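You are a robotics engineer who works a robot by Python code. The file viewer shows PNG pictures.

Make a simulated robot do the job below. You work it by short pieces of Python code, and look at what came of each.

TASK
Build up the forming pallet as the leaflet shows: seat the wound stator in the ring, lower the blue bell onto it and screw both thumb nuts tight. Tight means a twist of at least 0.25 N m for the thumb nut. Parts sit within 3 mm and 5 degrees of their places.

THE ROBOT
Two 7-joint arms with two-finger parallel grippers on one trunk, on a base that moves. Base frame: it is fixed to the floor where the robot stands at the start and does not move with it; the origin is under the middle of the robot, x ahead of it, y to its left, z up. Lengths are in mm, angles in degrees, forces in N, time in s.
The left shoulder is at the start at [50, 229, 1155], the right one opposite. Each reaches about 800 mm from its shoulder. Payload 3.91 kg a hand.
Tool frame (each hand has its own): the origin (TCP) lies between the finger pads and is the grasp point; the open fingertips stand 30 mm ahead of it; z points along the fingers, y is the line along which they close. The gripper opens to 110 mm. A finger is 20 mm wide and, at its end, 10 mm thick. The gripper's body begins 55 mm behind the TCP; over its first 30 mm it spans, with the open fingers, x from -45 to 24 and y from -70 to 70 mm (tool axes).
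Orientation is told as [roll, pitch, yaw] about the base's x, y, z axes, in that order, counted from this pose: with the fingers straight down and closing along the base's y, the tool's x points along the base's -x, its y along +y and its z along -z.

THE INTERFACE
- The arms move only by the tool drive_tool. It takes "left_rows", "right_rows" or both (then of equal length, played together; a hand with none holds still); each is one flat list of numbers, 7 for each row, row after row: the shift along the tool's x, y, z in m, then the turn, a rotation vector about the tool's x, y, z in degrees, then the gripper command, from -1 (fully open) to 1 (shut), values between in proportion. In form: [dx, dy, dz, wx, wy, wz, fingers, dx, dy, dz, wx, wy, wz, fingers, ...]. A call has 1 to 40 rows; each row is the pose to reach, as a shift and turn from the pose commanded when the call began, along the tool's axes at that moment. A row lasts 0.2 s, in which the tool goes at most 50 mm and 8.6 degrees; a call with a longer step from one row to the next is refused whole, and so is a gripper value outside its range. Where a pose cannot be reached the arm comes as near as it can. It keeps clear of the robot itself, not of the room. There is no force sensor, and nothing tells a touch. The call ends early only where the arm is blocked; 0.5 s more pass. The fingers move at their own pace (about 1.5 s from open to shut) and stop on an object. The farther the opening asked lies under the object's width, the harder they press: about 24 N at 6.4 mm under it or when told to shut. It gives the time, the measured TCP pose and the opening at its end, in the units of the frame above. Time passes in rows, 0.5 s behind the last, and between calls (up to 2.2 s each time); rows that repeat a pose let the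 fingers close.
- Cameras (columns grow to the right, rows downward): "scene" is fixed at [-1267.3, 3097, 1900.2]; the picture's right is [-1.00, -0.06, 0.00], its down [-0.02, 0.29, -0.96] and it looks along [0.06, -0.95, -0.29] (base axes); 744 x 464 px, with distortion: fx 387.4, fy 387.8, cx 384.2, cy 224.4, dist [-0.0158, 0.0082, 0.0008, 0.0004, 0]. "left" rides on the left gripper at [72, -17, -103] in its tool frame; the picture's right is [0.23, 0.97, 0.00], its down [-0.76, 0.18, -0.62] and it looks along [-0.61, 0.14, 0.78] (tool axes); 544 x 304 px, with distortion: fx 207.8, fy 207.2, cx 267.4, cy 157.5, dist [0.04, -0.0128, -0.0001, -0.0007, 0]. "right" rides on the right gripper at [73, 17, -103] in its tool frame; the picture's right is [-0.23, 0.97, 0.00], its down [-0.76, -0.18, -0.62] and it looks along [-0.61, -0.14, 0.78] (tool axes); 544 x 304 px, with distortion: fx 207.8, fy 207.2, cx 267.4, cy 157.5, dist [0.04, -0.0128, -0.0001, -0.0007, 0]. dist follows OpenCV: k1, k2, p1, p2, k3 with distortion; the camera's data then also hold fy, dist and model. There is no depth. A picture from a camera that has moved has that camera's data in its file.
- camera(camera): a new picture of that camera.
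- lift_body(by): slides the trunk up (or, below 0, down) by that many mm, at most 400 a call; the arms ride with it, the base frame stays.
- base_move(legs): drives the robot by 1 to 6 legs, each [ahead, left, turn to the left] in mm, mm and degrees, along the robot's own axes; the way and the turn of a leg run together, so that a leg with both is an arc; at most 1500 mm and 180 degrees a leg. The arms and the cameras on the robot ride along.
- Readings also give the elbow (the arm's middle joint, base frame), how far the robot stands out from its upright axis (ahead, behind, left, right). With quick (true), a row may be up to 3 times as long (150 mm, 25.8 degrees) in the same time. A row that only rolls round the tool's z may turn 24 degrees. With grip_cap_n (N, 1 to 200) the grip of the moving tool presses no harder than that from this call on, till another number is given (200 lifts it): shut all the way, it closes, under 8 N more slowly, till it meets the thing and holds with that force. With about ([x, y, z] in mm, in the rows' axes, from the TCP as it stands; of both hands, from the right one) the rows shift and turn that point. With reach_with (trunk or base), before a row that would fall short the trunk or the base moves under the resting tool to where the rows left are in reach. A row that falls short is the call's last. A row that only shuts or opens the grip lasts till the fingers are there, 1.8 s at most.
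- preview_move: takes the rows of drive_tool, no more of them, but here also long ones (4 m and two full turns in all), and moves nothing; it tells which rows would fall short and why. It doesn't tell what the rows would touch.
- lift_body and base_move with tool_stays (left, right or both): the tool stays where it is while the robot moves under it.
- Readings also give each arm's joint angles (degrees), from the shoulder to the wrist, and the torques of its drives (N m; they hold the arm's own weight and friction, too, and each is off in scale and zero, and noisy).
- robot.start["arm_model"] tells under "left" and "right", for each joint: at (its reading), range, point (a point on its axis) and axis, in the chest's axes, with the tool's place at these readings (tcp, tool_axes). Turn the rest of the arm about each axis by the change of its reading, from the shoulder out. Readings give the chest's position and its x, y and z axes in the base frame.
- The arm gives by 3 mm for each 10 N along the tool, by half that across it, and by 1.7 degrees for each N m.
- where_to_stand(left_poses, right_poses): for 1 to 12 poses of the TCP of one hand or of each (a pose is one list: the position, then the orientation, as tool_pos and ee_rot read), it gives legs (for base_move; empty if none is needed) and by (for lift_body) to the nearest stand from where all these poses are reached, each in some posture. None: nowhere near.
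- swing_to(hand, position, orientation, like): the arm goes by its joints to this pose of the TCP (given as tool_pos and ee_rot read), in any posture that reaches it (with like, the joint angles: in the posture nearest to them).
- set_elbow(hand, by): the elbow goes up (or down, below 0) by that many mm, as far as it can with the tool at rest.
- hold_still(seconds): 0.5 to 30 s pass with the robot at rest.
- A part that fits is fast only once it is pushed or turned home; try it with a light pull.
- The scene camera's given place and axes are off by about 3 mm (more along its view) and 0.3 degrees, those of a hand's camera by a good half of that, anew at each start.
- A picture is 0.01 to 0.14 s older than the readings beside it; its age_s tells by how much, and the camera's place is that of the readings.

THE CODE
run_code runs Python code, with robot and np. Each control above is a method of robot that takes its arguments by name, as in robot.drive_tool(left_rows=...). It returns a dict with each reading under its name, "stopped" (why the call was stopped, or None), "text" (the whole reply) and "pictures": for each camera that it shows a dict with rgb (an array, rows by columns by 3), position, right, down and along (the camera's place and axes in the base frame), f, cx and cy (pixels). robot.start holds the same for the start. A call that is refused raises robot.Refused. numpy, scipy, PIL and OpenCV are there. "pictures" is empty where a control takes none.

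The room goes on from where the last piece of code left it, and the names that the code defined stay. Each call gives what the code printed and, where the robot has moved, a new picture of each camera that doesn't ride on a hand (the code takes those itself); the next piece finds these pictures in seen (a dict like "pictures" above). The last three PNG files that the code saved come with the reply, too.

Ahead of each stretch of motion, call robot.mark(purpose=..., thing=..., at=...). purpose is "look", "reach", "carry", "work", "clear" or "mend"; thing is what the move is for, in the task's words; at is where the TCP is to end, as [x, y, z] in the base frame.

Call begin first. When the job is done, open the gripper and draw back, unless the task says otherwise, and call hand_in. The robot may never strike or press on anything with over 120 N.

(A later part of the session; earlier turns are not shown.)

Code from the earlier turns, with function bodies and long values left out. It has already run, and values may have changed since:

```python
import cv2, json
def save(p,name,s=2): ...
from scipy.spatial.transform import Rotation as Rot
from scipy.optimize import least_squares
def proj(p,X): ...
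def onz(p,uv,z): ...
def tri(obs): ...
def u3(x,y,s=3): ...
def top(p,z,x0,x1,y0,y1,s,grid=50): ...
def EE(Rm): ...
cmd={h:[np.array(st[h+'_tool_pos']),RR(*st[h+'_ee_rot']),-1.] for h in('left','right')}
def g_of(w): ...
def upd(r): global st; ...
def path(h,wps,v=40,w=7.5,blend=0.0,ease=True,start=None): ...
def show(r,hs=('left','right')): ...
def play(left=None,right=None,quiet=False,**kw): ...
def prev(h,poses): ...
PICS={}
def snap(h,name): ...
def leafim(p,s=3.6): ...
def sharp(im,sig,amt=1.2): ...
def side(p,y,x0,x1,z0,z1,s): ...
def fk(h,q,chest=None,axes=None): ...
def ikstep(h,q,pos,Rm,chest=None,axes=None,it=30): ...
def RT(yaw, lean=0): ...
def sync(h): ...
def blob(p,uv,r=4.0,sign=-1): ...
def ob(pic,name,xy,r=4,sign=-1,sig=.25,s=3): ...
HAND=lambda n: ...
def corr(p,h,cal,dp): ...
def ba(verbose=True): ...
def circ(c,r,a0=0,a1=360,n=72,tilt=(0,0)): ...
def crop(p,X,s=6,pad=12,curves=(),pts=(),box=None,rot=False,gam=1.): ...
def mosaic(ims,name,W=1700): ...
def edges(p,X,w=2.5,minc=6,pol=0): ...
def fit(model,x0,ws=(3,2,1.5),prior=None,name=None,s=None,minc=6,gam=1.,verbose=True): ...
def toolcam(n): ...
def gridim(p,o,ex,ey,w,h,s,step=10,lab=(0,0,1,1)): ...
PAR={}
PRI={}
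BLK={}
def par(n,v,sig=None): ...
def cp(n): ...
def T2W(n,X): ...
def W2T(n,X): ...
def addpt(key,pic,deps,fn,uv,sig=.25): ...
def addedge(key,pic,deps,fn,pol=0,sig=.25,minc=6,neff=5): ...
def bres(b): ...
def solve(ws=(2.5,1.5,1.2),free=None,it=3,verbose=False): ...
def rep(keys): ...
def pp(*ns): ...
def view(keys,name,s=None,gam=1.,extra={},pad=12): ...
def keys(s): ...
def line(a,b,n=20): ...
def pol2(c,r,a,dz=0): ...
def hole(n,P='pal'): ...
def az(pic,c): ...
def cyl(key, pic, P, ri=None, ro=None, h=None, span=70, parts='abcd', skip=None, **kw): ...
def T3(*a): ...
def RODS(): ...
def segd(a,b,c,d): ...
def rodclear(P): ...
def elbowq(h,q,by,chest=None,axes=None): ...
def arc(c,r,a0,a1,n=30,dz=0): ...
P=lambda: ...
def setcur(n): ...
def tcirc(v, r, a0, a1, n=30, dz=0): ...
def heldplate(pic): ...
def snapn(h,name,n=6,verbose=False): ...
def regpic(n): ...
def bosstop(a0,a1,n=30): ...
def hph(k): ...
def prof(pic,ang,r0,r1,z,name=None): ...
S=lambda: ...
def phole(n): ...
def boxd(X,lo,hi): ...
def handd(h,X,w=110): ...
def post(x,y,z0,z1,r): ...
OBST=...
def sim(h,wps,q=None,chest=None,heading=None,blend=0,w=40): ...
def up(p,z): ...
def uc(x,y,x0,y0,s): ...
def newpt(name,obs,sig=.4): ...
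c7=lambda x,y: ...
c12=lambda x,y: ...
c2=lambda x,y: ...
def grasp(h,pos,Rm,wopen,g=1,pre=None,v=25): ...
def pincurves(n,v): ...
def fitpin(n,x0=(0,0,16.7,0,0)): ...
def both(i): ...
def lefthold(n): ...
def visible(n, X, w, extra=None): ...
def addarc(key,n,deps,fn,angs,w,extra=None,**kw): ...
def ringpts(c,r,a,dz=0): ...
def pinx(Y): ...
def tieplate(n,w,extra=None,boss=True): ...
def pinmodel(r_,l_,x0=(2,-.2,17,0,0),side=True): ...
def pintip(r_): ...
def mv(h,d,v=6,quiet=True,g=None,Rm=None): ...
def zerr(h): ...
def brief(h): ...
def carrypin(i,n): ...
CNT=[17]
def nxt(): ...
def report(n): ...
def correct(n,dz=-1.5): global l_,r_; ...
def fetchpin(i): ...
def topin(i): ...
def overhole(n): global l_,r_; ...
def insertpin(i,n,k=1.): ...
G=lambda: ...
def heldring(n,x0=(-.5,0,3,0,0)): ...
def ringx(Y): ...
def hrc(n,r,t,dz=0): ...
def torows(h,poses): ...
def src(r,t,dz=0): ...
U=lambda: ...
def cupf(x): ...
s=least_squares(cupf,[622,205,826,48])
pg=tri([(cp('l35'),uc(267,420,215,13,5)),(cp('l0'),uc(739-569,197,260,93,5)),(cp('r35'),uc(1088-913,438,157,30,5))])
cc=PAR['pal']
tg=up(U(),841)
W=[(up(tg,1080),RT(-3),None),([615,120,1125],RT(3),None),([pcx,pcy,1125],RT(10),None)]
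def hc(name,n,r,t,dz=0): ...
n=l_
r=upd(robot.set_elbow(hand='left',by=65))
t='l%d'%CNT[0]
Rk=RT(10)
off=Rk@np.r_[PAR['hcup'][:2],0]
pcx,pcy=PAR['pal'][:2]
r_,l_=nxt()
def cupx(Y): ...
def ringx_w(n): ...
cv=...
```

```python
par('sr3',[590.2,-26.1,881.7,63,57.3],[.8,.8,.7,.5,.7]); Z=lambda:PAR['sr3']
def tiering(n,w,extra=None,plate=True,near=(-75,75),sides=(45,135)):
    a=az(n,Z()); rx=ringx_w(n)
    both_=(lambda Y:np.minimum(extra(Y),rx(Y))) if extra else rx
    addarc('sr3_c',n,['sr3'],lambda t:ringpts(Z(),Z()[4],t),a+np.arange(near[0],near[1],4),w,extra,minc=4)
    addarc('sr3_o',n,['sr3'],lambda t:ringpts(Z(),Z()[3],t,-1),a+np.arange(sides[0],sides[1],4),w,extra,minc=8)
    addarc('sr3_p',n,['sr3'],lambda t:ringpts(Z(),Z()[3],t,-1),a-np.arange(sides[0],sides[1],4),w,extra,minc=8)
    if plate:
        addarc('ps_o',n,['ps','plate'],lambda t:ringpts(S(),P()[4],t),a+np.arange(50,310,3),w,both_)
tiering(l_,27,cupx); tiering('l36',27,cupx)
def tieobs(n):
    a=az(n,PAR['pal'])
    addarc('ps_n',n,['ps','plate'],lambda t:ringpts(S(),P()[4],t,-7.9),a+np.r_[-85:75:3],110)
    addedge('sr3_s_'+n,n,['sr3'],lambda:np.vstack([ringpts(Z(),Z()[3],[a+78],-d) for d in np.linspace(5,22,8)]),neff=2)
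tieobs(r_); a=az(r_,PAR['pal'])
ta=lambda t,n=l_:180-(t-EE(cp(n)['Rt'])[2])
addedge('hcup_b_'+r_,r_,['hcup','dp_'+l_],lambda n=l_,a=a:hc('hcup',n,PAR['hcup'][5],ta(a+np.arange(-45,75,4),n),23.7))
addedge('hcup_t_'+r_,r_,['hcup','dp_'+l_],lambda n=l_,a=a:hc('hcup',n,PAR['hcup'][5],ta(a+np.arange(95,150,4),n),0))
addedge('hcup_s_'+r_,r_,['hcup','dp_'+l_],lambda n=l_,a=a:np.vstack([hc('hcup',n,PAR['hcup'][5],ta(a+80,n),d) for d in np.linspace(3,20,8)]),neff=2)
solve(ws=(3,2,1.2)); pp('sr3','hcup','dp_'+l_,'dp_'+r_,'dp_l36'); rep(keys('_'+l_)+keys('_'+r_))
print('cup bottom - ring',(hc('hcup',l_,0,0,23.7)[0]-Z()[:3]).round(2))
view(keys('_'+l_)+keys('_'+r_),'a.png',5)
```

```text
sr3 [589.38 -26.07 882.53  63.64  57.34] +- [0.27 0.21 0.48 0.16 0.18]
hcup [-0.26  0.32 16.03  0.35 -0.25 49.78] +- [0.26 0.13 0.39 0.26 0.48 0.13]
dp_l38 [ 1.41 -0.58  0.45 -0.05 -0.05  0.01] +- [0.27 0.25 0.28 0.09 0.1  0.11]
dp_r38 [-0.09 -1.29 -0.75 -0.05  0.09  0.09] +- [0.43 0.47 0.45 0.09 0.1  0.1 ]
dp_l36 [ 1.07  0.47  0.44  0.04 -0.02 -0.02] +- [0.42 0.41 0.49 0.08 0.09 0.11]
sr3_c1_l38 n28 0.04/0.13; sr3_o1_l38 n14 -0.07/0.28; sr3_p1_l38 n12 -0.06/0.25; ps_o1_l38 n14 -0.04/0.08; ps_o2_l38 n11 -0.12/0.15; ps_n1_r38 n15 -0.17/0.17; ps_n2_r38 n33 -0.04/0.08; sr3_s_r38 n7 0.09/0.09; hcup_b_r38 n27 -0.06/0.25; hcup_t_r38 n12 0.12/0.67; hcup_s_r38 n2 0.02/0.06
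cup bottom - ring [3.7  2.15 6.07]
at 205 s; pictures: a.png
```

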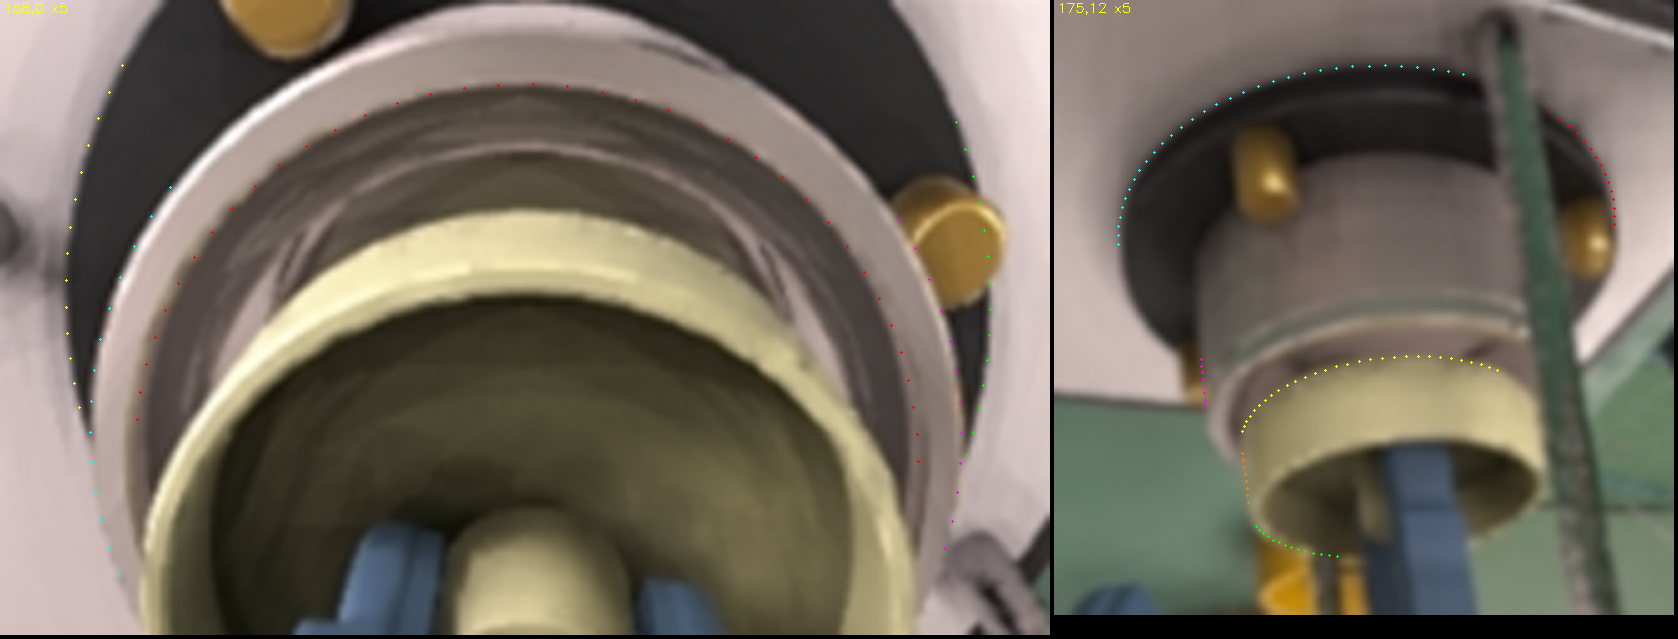

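```python
d=Z()[:3]-hc('hcup',l_,0,0,23.7)[0]; setcur(l_); c=cmd['left'][0]+[d[0],d[1],0]
play(left=path('left',[(up(c,c[2]-4),RT(10),None),(up(c,c[2]-12),RT(10),None)],v=4),quiet=True); brief('left')
r_,l_=nxt()
tiering(l_,27,cupx,near=(-60,60)); solve(ws=(3,2,1.2),free=['dp_'+l_]); pp('dp_'+l_); rep(keys('_'+l_))
print('cup bottom - ring',(hc('hcup',l_,0,0,23.7)[0]-Z()[:3]).round(2))
cv=[BLK[k]['fn']() for k in keys('_'+l_)]+[circ(up(Z(),872.5),50,n=90)]
mosaic([crop(cp(l_),None,5,box=(140,0,400,140),curves=cv)],'a.png',1400)
```

```text
206.0 [587.4, -26.8, 918.2] [-0.2, 0.0, 10.0] w 26.7 err [-1.6 -0.2  1.9] tq [8.38, 1.46, 4.73, -1.02, 0.2, 0.08, 0.03]
[ 679.4 -209.4 1026.3] [ -0.26 -41.91 131.2 ]
dp_l39 [ 0.18 -1.28 -1.02 -0.   -0.01 -0.03] +- [0.09 0.1  0.16 0.07 0.09 0.11]
sr3_c1_l39 n29 0.06/0.08; sr3_o1_l39 n16 -0.05/0.19; sr3_p1_l39 n16 -0.16/0.36; ps_o1_l39 n14 0.07/0.07; ps_o2_l39 n11 -0.04/0.20
cup bottom - ring [-1.74 -1.58 -5.25]
at 206 s; pictures: scene, a.png
```

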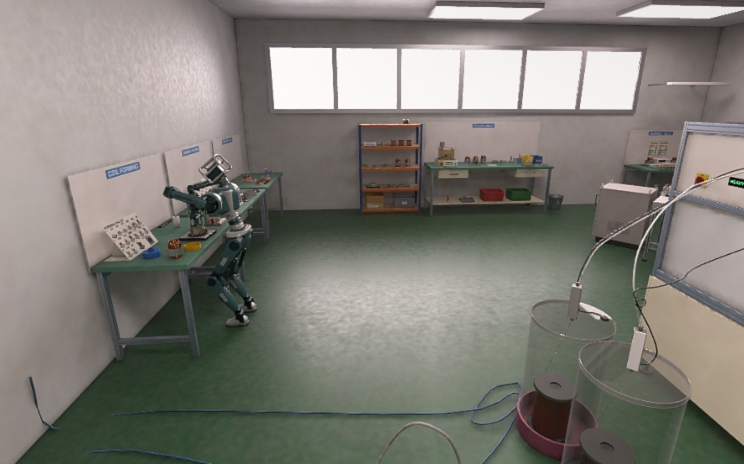

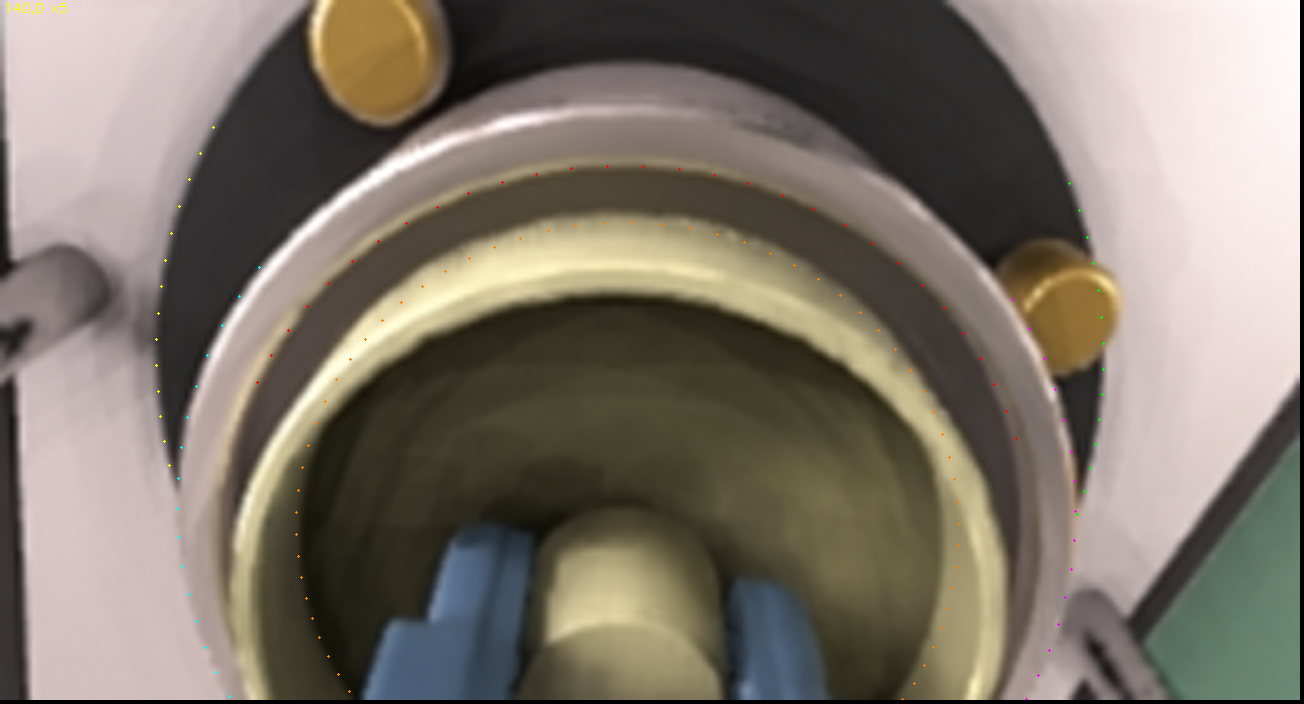

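```python
d=Z()[:3]-hc('hcup',l_,0,0,23.7)[0]; setcur(l_); c=cmd['left'][0]+[d[0],d[1],-1.5]
play(left=path('left',[(c,RT(10),None)],v=1.5),quiet=True); brief('left')
r_,l_=nxt()
tiering(l_,27,cupx,near=(-60,60)); solve(ws=(3,2,1.2),free=['dp_'+l_]); pp('dp_'+l_); rep(keys('_'+l_))
print('cup bottom - ring',(hc('hcup',l_,0,0,23.7)[0]-Z()[:3]).round(2))
cv=[BLK[k]['fn']() for k in keys('_'+l_)]+[circ(up(Z(),872.5),50,n=90)]
mosaic([crop(cp(l_),None,5,box=(140,0,400,140),curves=cv)],'a.png',1400)
```

```text
206.8 [588.4, -25.1, 914.8] [-0.1, 0.0, 10.0] w 26.7 err [-0.6  1.1 -0.7] tq [9.4, 1.75, 4.77, -1.69, 0.23, -0.38, -0.09]
[ 679.5 -209.6 1026.1] [ -0.25 -41.92 131.15]
dp_l40 [ 0.22 -1.16 -1.19  0.01 -0.01  0.03] +- [0.09 0.09 0.15 0.07 0.09 0.11]
sr3_c1_l40 n29 0.06/0.17; sr3_o1_l40 n20 -0.05/0.38; sr3_p1_l40 n16 -0.02/0.27; ps_o1_l40 n13 -0.05/0.06; ps_o2_l40 n11 0.17/0.18
cup bottom - ring [-0.02  0.55 -7.72]
at 207 s; pictures: scene, a.png
```

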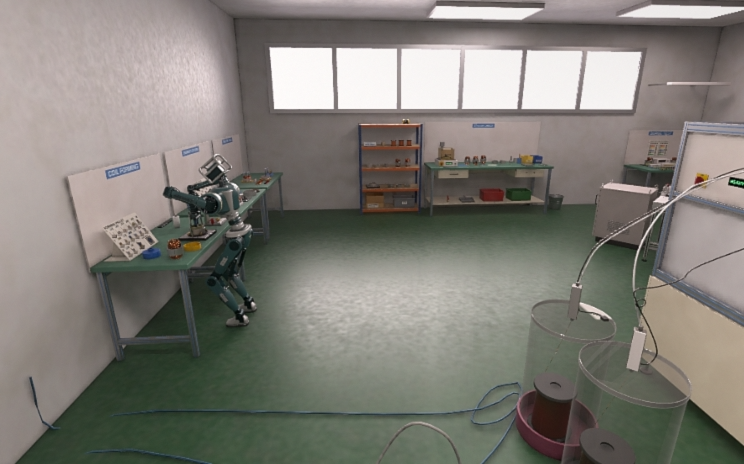

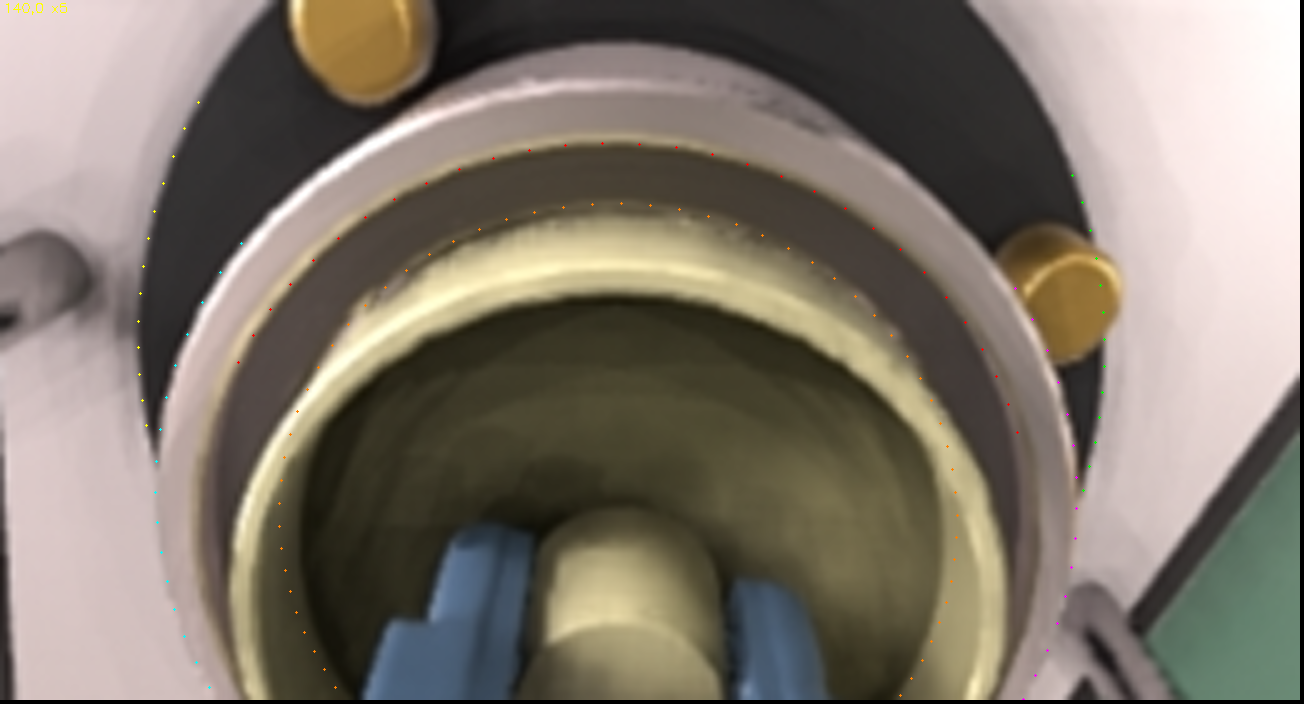

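```python
setcur(l_)
mv('left',[0,-.4,-8],v=2.5); brief('left')
if zerr('left')<2.8:
    mv('left',[0,0,-14],v=4); brief('left')
    if zerr('left')<2.8: mv('left',[0,0,-16],v=4); brief('left')
r_,l_=nxt()
mosaic([crop(cp(l_),None,4,box=(110,0,430,200)),crop(cp(r_),None,7,box=(185,20,295,135),rot=True)],'a.png',1400)
```

```text
208.1 [588.8, -24.8, 907.9] [-0.1, 0.0, 10.0] w 26.7 err [-0.2  1.3  1.4] tq [9.72, 0.96, 5.16, -1.73, 0.12, 0.03, -0.02]
209.4 [589.8, -25.2, 893.3] [-0.1, 0.0, 10.0] w 26.7 err [0.8 0.9 0.8] tq [9.61, 1.01, 5.31, -1.69, 0.01, 0.02, -0.04]
210.8 [589.5, -26.2, 879.9] [0.0, -0.2, 10.1] w 26.7 err [ 0.5 -0.1  3.4] tq [9.12, 0.53, 3.89, -1.35, -0.27, 0.06, 0.02]
[ 679.2 -209.4 1026.4] [ -0.27 -41.85 131.21]
at 211 s; pictures: scene, a.png
```

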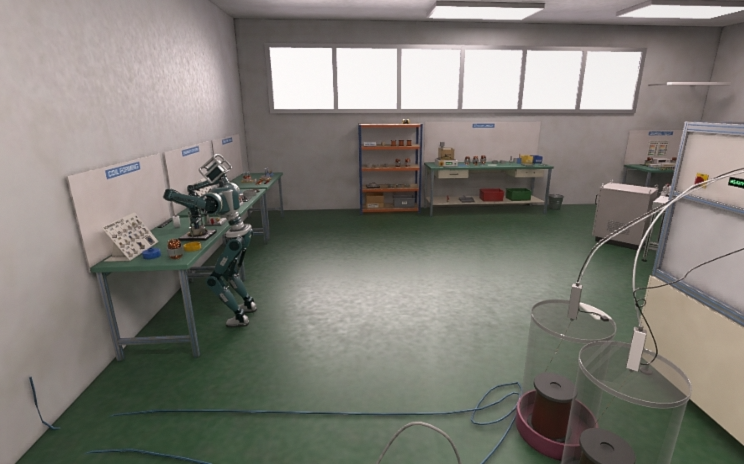

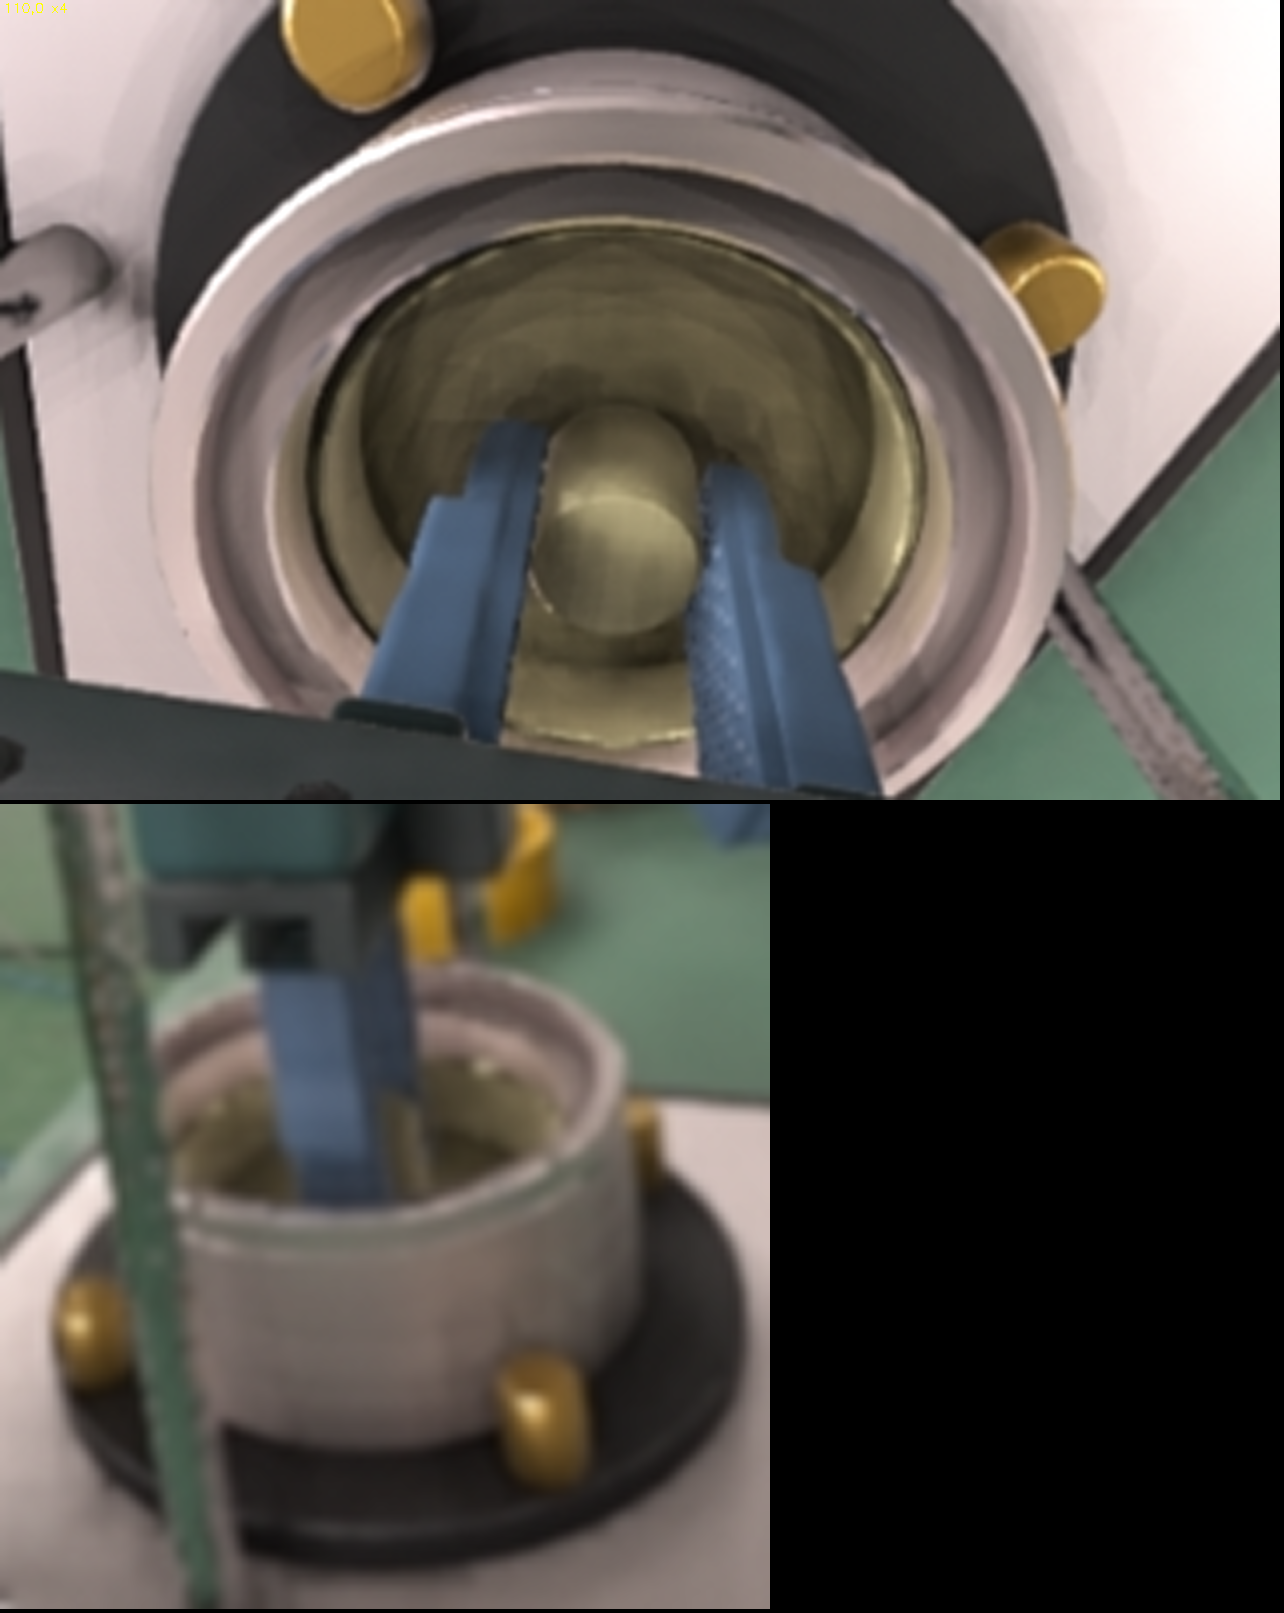

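```python
par('stt',[495,445,880,56,830],[20,20,20,2,20]); T_=lambda:PAR['stt']
c0=lambda x,y:uc(x-984,y,400,65,7)
def f(x):
    r=[]
    for z,pts in((x[2],[(1122,430),(1200,292),(1300,218),(1400,168),(1520,143),(1600,185)]),(x[4],[(1027,340),(1080,225),(1180,140),(1290,90),(1380,78)])):
        for u in pts: X=onz(cp('l0'),c0(*u),z); r.append(np.hypot(X[0]-x[0],X[1]-x[1])-x[3])
    r.append((x[3]-56)*3); r.append((x[4]-826)*.2); return r
s=least_squares(f,T_()); print(s.x,np.round(s.fun,1)); PAR['stt'][:]=s.x
X=onz(cp('l0'),c0(1168,440),s.x[2]+10); d=X-s.x[:3]; print('connector',X,np.degrees(np.arctan2(d[1],d[0])))
c=cmd['left'][0].copy(); Rk=cmd['left'][1]
W=[(up(c,1110),Rk,None),([570,200,1125],RT(-10),g_of(110)),([s.x[0]+10,s.x[1],1045],RT(-30),None)]
sim('left',W+[(up(s.x,930),RT(-30))],blend=45,w=50); prev('left',path('left',W+[(up(s.x,930),None,None)],blend=45,v=48))
robot.mark(purpose='clear',thing='cream cup',at=list(up(c,1110).round()))
play(left=[(c,Rk,g_of(44))]+path('left',[(up(c,950),Rk,g_of(44))],v=35,start=[c,Rk,g_of(44)]),quiet=True); brief('left')
r_,l_=nxt(); im1=crop(cp(l_),None,4,box=(140,0,400,170))
robot.mark(purpose='reach',thing='wound stator',at=list(up(s.x,930).round()))
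play(left=path('left',W,blend=45,v=48))
r_,l_=nxt(); print(l_); save(PICS[l_],'a.png',3)
mosaic([im1,crop(cp(r_),None,10,box=(170,105,260,190),rot=True)],'b.png',2000)
```

```text
[497.84354165 468.36720748 882.30294288  56.14981169 831.18693095] [ 1.   0.1 -1.3 -0.2  1.7 -0.6  0.4  0.1 -0.8 -0.2  1.1  0.4  1. ]
connector [525.744099   425.13105398 892.30294288] -57.16559660052446
[498. 468. 930.] [  0.   0. -30.] q [ 114.  115. -113.  124.   81.  -95.  -25.] err 0 elbow [ 198.  476. 1099.] hand {'rodL': 21, 'rodR': 22, 'stator': -49} arm {'rodL': 35, 'rodR': 59}
every row is in reach
212.4 [587.1, -25.2, 950.9] [-0.1, -0.2, 10.1] w 43.7 err [-1.9  0.9  0.9] tq [9.47, 0.97, 5.32, -2.45, 0.11, -0.09, -0.04]
[ 679.3 -209.4 1026.2] [ -0.26 -41.86 131.2 ]
t 216.0 stopped None
left [507.9, 466.0, 1048.0] [0.3, 0.0, -29.9] w 109.7 err [ 0.1 -2.4  3. ] q [109.5, 107.1, -87.0, 120.5, 96.0, -111.5, -20.7] tq [1.91, -3.76, 5.25, -1.02, -0.07, -0.09, 0.01] elbow [230.5, 492.2, 1125.4]
[ 679.4 -209.4 1026.4] [ -0.26 -41.86 131.21]
l43
at 216 s; pictures: scene, a.png, b.png
```

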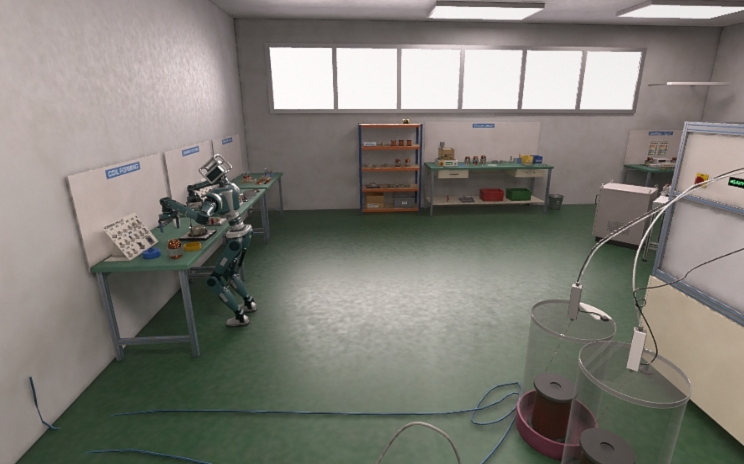

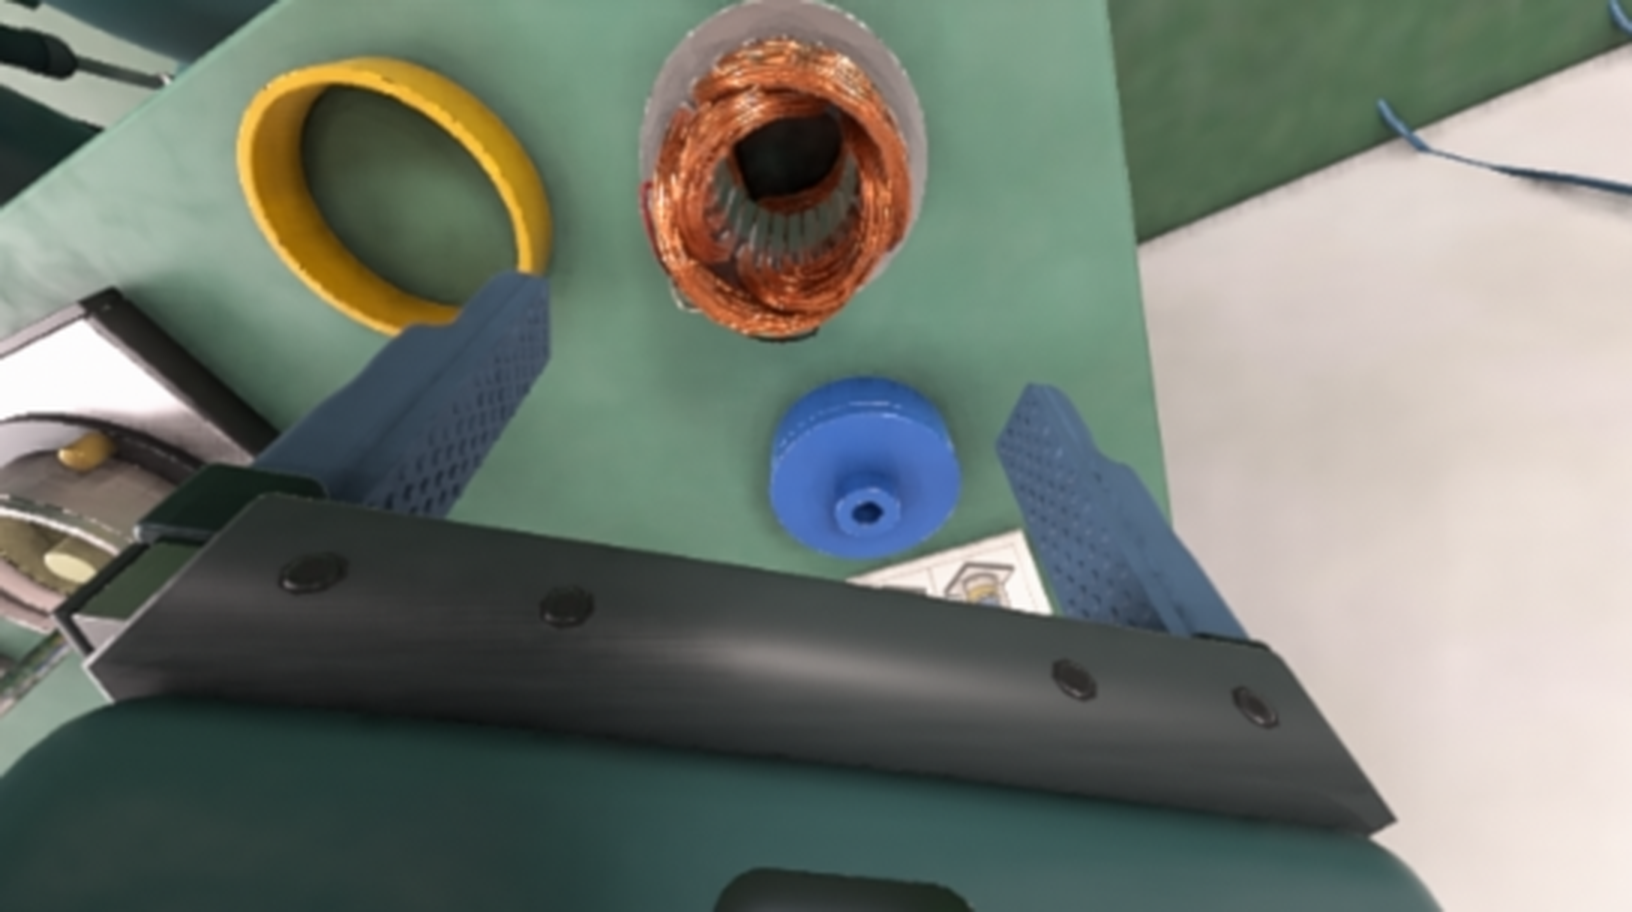

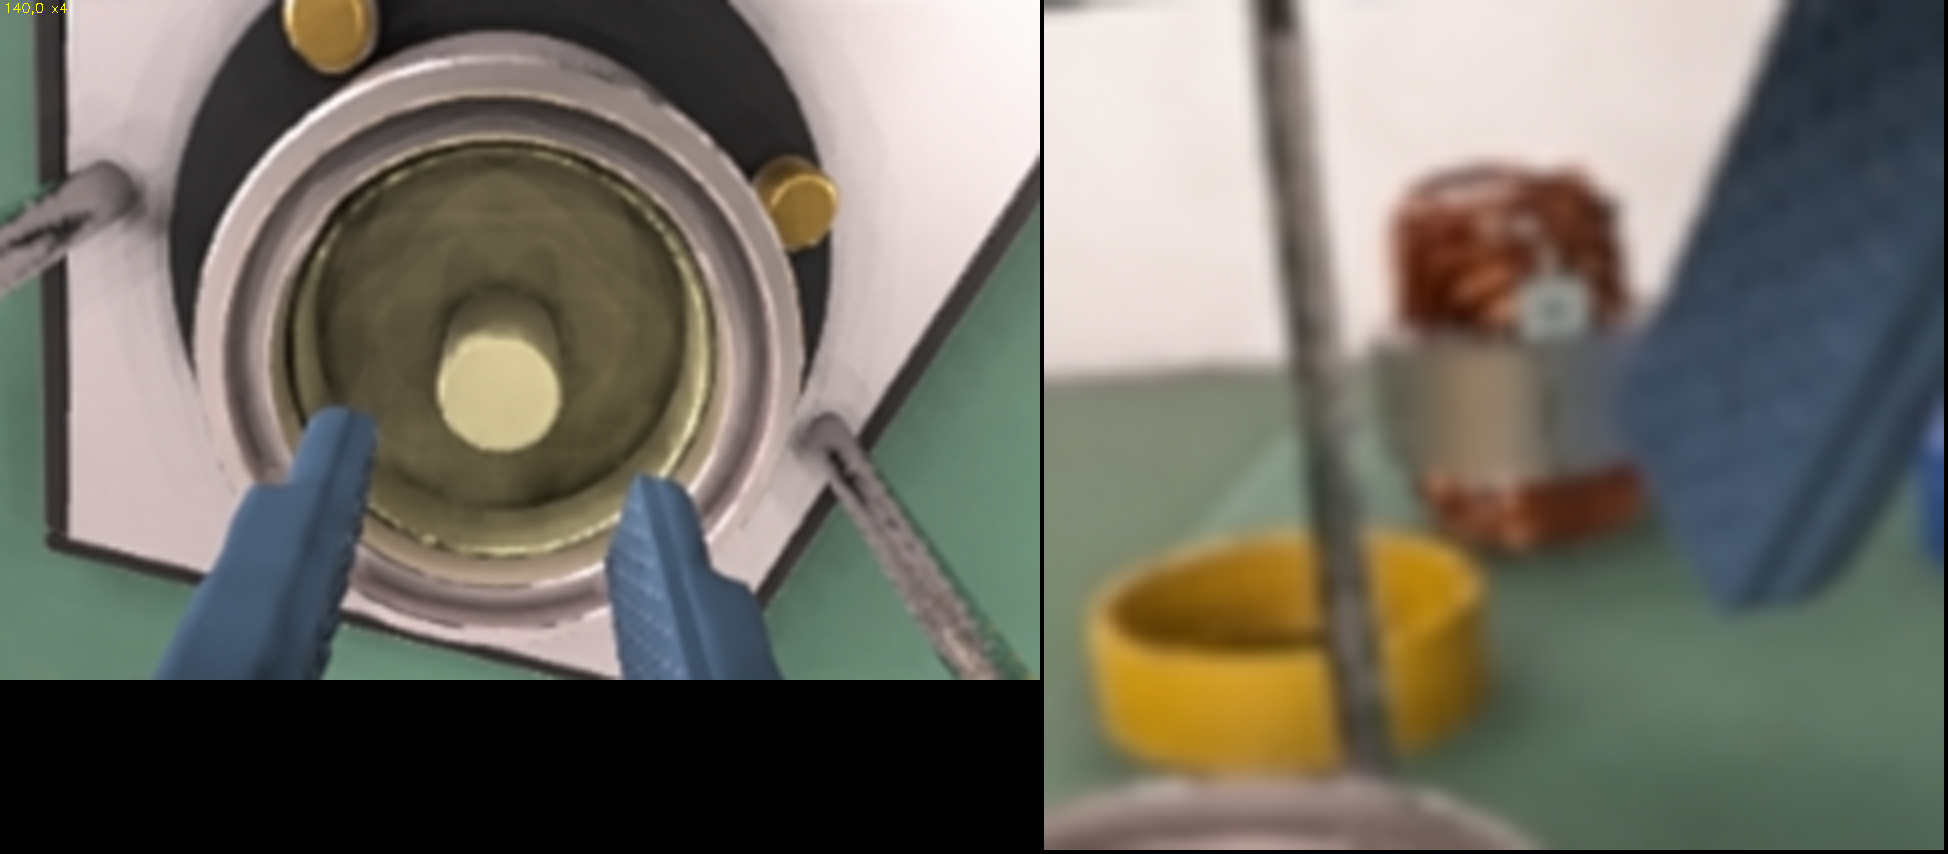

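```python
par('stt',[497.8,468.4,882.3,56.1,831.2],[8,8,8,2,8]); [BLK.pop(k) for k in keys('stt_')]
a=az('l43',T_()); addarc('stt_t','l43',['stt'],lambda t:ringpts(T_(),T_()[3],t),a+np.arange(-105,75,4),110)
a=az('l0',T_()); addarc('stt_t','l0',['stt'],lambda t:ringpts(T_(),T_()[3],t),a+np.arange(-80,75,4),110,minc=4)
addarc('stt_b','l0',['stt'],lambda t:ringpts(up(T_(),T_()[4]),T_()[3],t),a+np.arange(-70,70,4),110,minc=3)
a=az('r43',T_()); addarc('stt_b','r43',['stt'],lambda t:ringpts(up(T_(),T_()[4]),T_()[3],t),a+np.arange(-30,35,4),110); addarc('stt_t','r43',['stt'],lambda t:ringpts(T_(),T_()[3],t),a+np.arange(-50,-5,4),110)
par('yr',[468,278,832,63,57,800],[8,8,6,3,3,.6]); Y_=lambda:PAR['yr']
def f(x):
    r=[]
    for n,z,rr,pts in(('l0',x[2],x[3],[uc(935,260,260,20,7),uc(880,425,260,20,7),uc(760,540,260,20,7),uc(610,595,260,20,7)]),('l0',800,x[3],[uc(700,58,260,20,7),uc(500,140,260,20,7),uc(402,320,260,20,7)]),('l43',x[2],x[3],[u3(237,155),u3(275,250),u3(360,320)]),('l43',800,x[3],[u3(390,58),u3(490,115),u3(551,220)])):
        for u in pts: X=onz(cp(n),u,z); r.append(np.hypot(X[0]-x[0],X[1]-x[1])-rr)
    return r
s=least_squares(f,Y_()[:4]); print(s.x,np.round(s.fun,1)); par('yr',[*s.x,s.x[3]-6,800],[8,8,6,3,3,.6])
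for n in('l0','l43'):
    a=az(n,Y_()); addarc('yr_o',n,['yr'],lambda t:ringpts(Y_(),Y_()[3],t),a+np.arange(100,260,4),110); addarc('yr_b',n,['yr'],lambda t:ringpts(up(Y_(),Y_()[5]),Y_()[3],t),a+np.arange(-65,65,4),110)
    addarc('yr_i',n,['yr'],lambda t:ringpts(Y_(),Y_()[4],t),a+np.arange(-55,55,4),110); addarc('yr_d',n,['yr'],lambda t:ringpts(up(Y_(),Y_()[5]),Y_()[4],t),a+np.arange(125,235,4),110)
tieobs('r43'); a=az('r43',Y_()); addarc('yr_b','r43',['yr'],lambda t:ringpts(up(Y_(),Y_()[5]),Y_()[3],t),a+np.arange(-65,65,4),110); addarc('yr_o','r43',['yr'],lambda t:ringpts(Y_(),Y_()[3],t),a+np.arange(185,260,4),110)
solve(ws=(3,2,1.2)); pp('stt','yr','dp_l43'); rep(keys('stt_')+keys('yr_'))
view(keys('stt_')+keys('yr_'),'a.png',4)
t=T_(); ims=[]
for z in(882,932): 
    im=top(cp('l43'),z,t[0]-70,t[0]+70,t[1]-70,t[1]+70,5,0).copy()
    for r in(30,40,45,50,56): cv2.circle(im,(350,350),r*5,(0,255,255),1)
    ims.append(im)
a=np.radians(az('r43',t)); ex=np.array([-np.sin(a),np.cos(a),0])
ims.append(gridim(cp('r43'),up(t,960)-70*ex,ex,[0,0,-1],140,170,4,10,(-70,960,1,-1)))
mosaic(ims,'b.png',2000)
```

```text
[473.98171312 274.73029832 834.20343991  63.15302926] [ 1.4  0.3 -0.8  1.6 -0.   0.6  0.  -0.1 -0.1 -1.   0.1 -1.8 -0.2]
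stt [495.93 466.45 882.83  55.63 830.41] +- [0.53 0.51 0.63 0.2  0.7 ]
yr [474.1  275.11 833.19  63.19  56.89 799.87] +- [0.41 0.38 0.65 0.2  0.17 0.46]
dp_l43 [ 0.84  0.29 -0.54  0.09 -0.08 -0.01] +- [0.46 0.52 0.52 0.08 0.09 0.09]
stt_t1_l43 n21 -0.06/0.06; stt_t2_l43 n13 -0.05/0.07; stt_t1_l0 n26 0.06/0.31; stt_b1_l0 n33 -0.03/0.35; stt_b1_r43 n17 -0.02/0.28; stt_t1_r43 n5 0.14/0.26; yr_o1_l0 n40 0.14/0.14; yr_b1_l0 n33 0.07/0.07; yr_i1_l0 n28 0.05/0.06; yr_d1_l0 n28 -0.07/0.07; yr_o1_l43 n29 0.09/0.09; yr_b1_l43 n31 -0.05/0.11; yr_i1_l43 n25 -0.01/0.13; yr_d1_l43 n27 -0.07/0.09; yr_b1_r43 n16 -0.00/0.25; yr_b2_r43 n9 -0.43/0.43; yr_o1_r43 n17 -0.51/0.51
at 216 s; pictures: a.png, b.png
```

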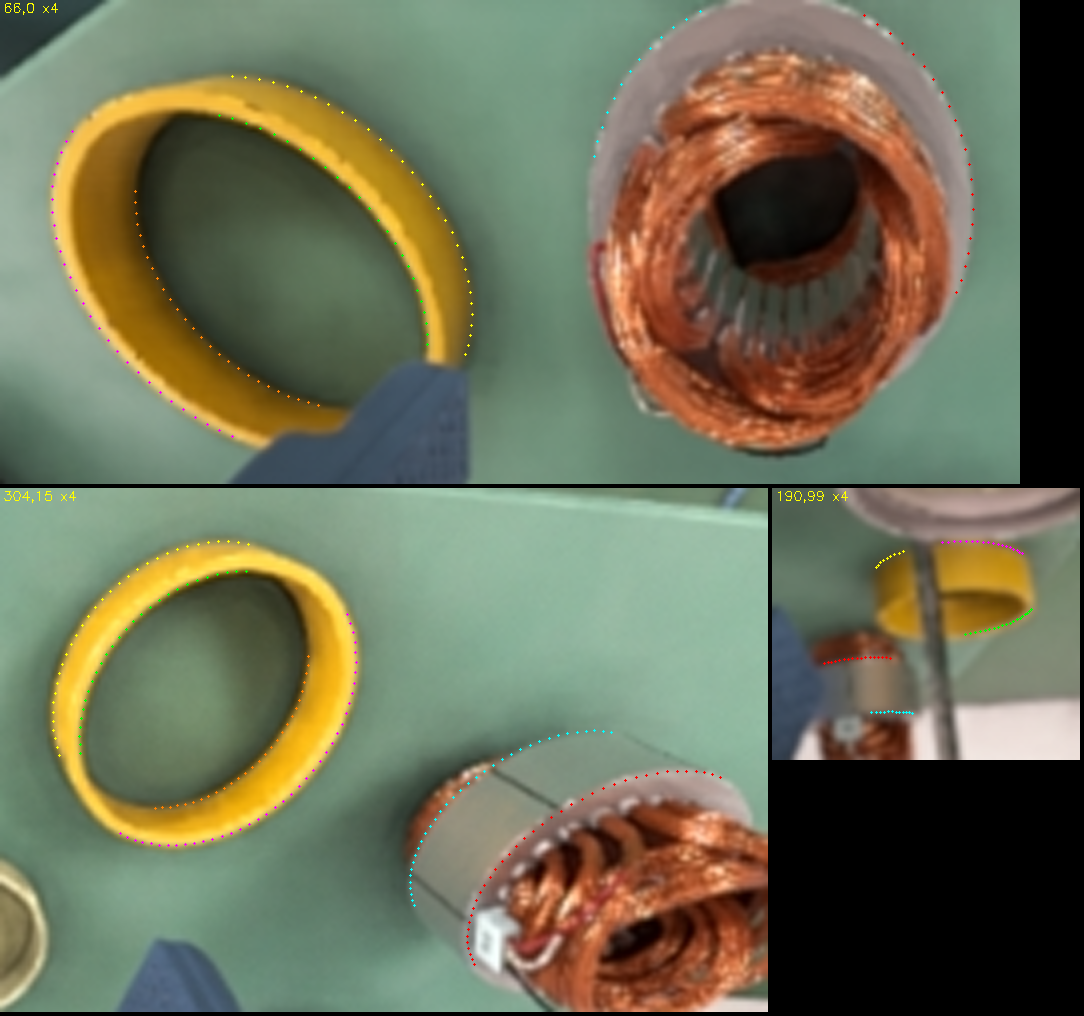

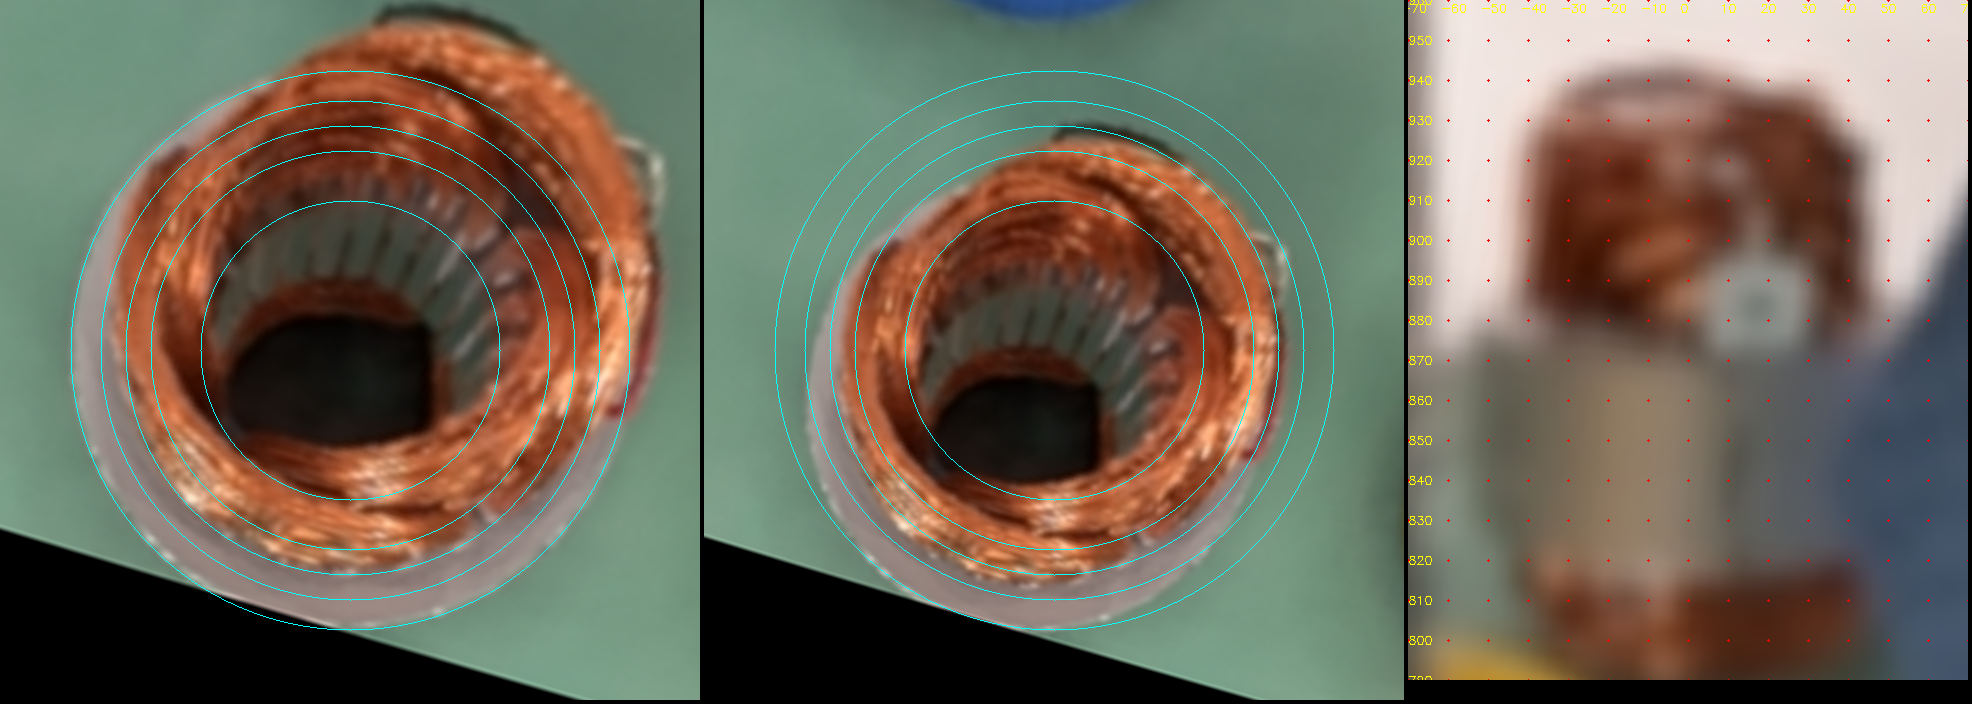

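```python
setcur('l43'); cmd['left'][0][2]-=1; tg=up(T_(),924); Rk=RT(-45)
play(left=path('left',[(up(tg,985),Rk,None),(up(tg,975),Rk,None)],v=25),quiet=True); brief('left')
CNT[0]+=1; l_='l%d'%CNT[0]; snapn('left',l_); a=az(l_,T_())
addarc('stt_t',l_,['stt'],lambda t:ringpts(T_(),T_()[3],t),a+np.arange(-80,70,4),110)
solve(ws=(3,2,1.2),free=['stt','dp_'+l_,'dp_l43']); pp('stt','dp_'+l_); print(W2T(l_,T_()[:3]))
im1=crop(cp(l_),None,4,box=(130,0,410,200),curves=[BLK[k]['fn']() for k in keys('_'+l_)])
setcur(l_); tg=up(T_(),924)
play(left=grasp('left',tg,Rk,110,v=17)); 
CNT[0]+=1; lg='l%d'%CNT[0]; snapn('left',lg)
robot.mark(purpose='carry',thing='wound stator',at=[590,-26,966])
play(left=path('left',[(tg+[0,0,22],None,None)],v=6))
r_,l_=nxt(); print(lg,l_)
mosaic([im1,crop(cp(r_),None,8,box=(185,115,245,200),rot=True)],'a.png',2000)
mosaic([crop(cp(n),None,3,box=(130,0,410,200)) for n in(lg,l_)],'b.png',2000)
```

```text
217.1 [496.7, 467.4, 974.9] [0.0, 0.0, -45.2] w 109.7 err [ 0.8  1.  -0.1] tq [0.25, -2.25, 5.3, -0.5, 0.01, 0.04, -0.06]
stt [496.13 466.38 883.    55.74 830.6 ] +- [0.25 0.23 0.36 0.16 0.42]
dp_l44 [ 0.49  0.46  0.23 -0.    0.01 -0.06] +- [0.28 0.32 0.55 0.11 0.11 0.11]
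[[-1.27419722  0.10264774 91.08775074]]
t 219.4 stopped None
left [497.0, 466.7, 924.8] [-0.1, 0.0, -45.1] w 91.4 err [0.9 0.3 0.8] q [99.1, 112.9, -104.9, 123.6, 83.5, -86.6, -38.8] tq [0.93, -1.75, 6.28, -0.88, -0.49, 0.34, -0.05] elbow [198.9, 481.2, 1136.2]
t 221.0 stopped None
left [496.9, 468.6, 939.9] [0.0, 0.4, -44.8] w 87.9 err [ 0.8  2.2 -6.1] q [100.8, 113.2, -102.3, 124.2, 84.9, -90.6, -38.4] tq [4.1, -3.4, 10.62, 0.82, 0.6, 0.03, -0.07] elbow [197.2, 478.5, 1129.5]
[ 678.3 -207.1 1026.2] [ -0.19 -41.83 131.15]
l45 l46
at 221 s; pictures: scene, a.png, b.png
```

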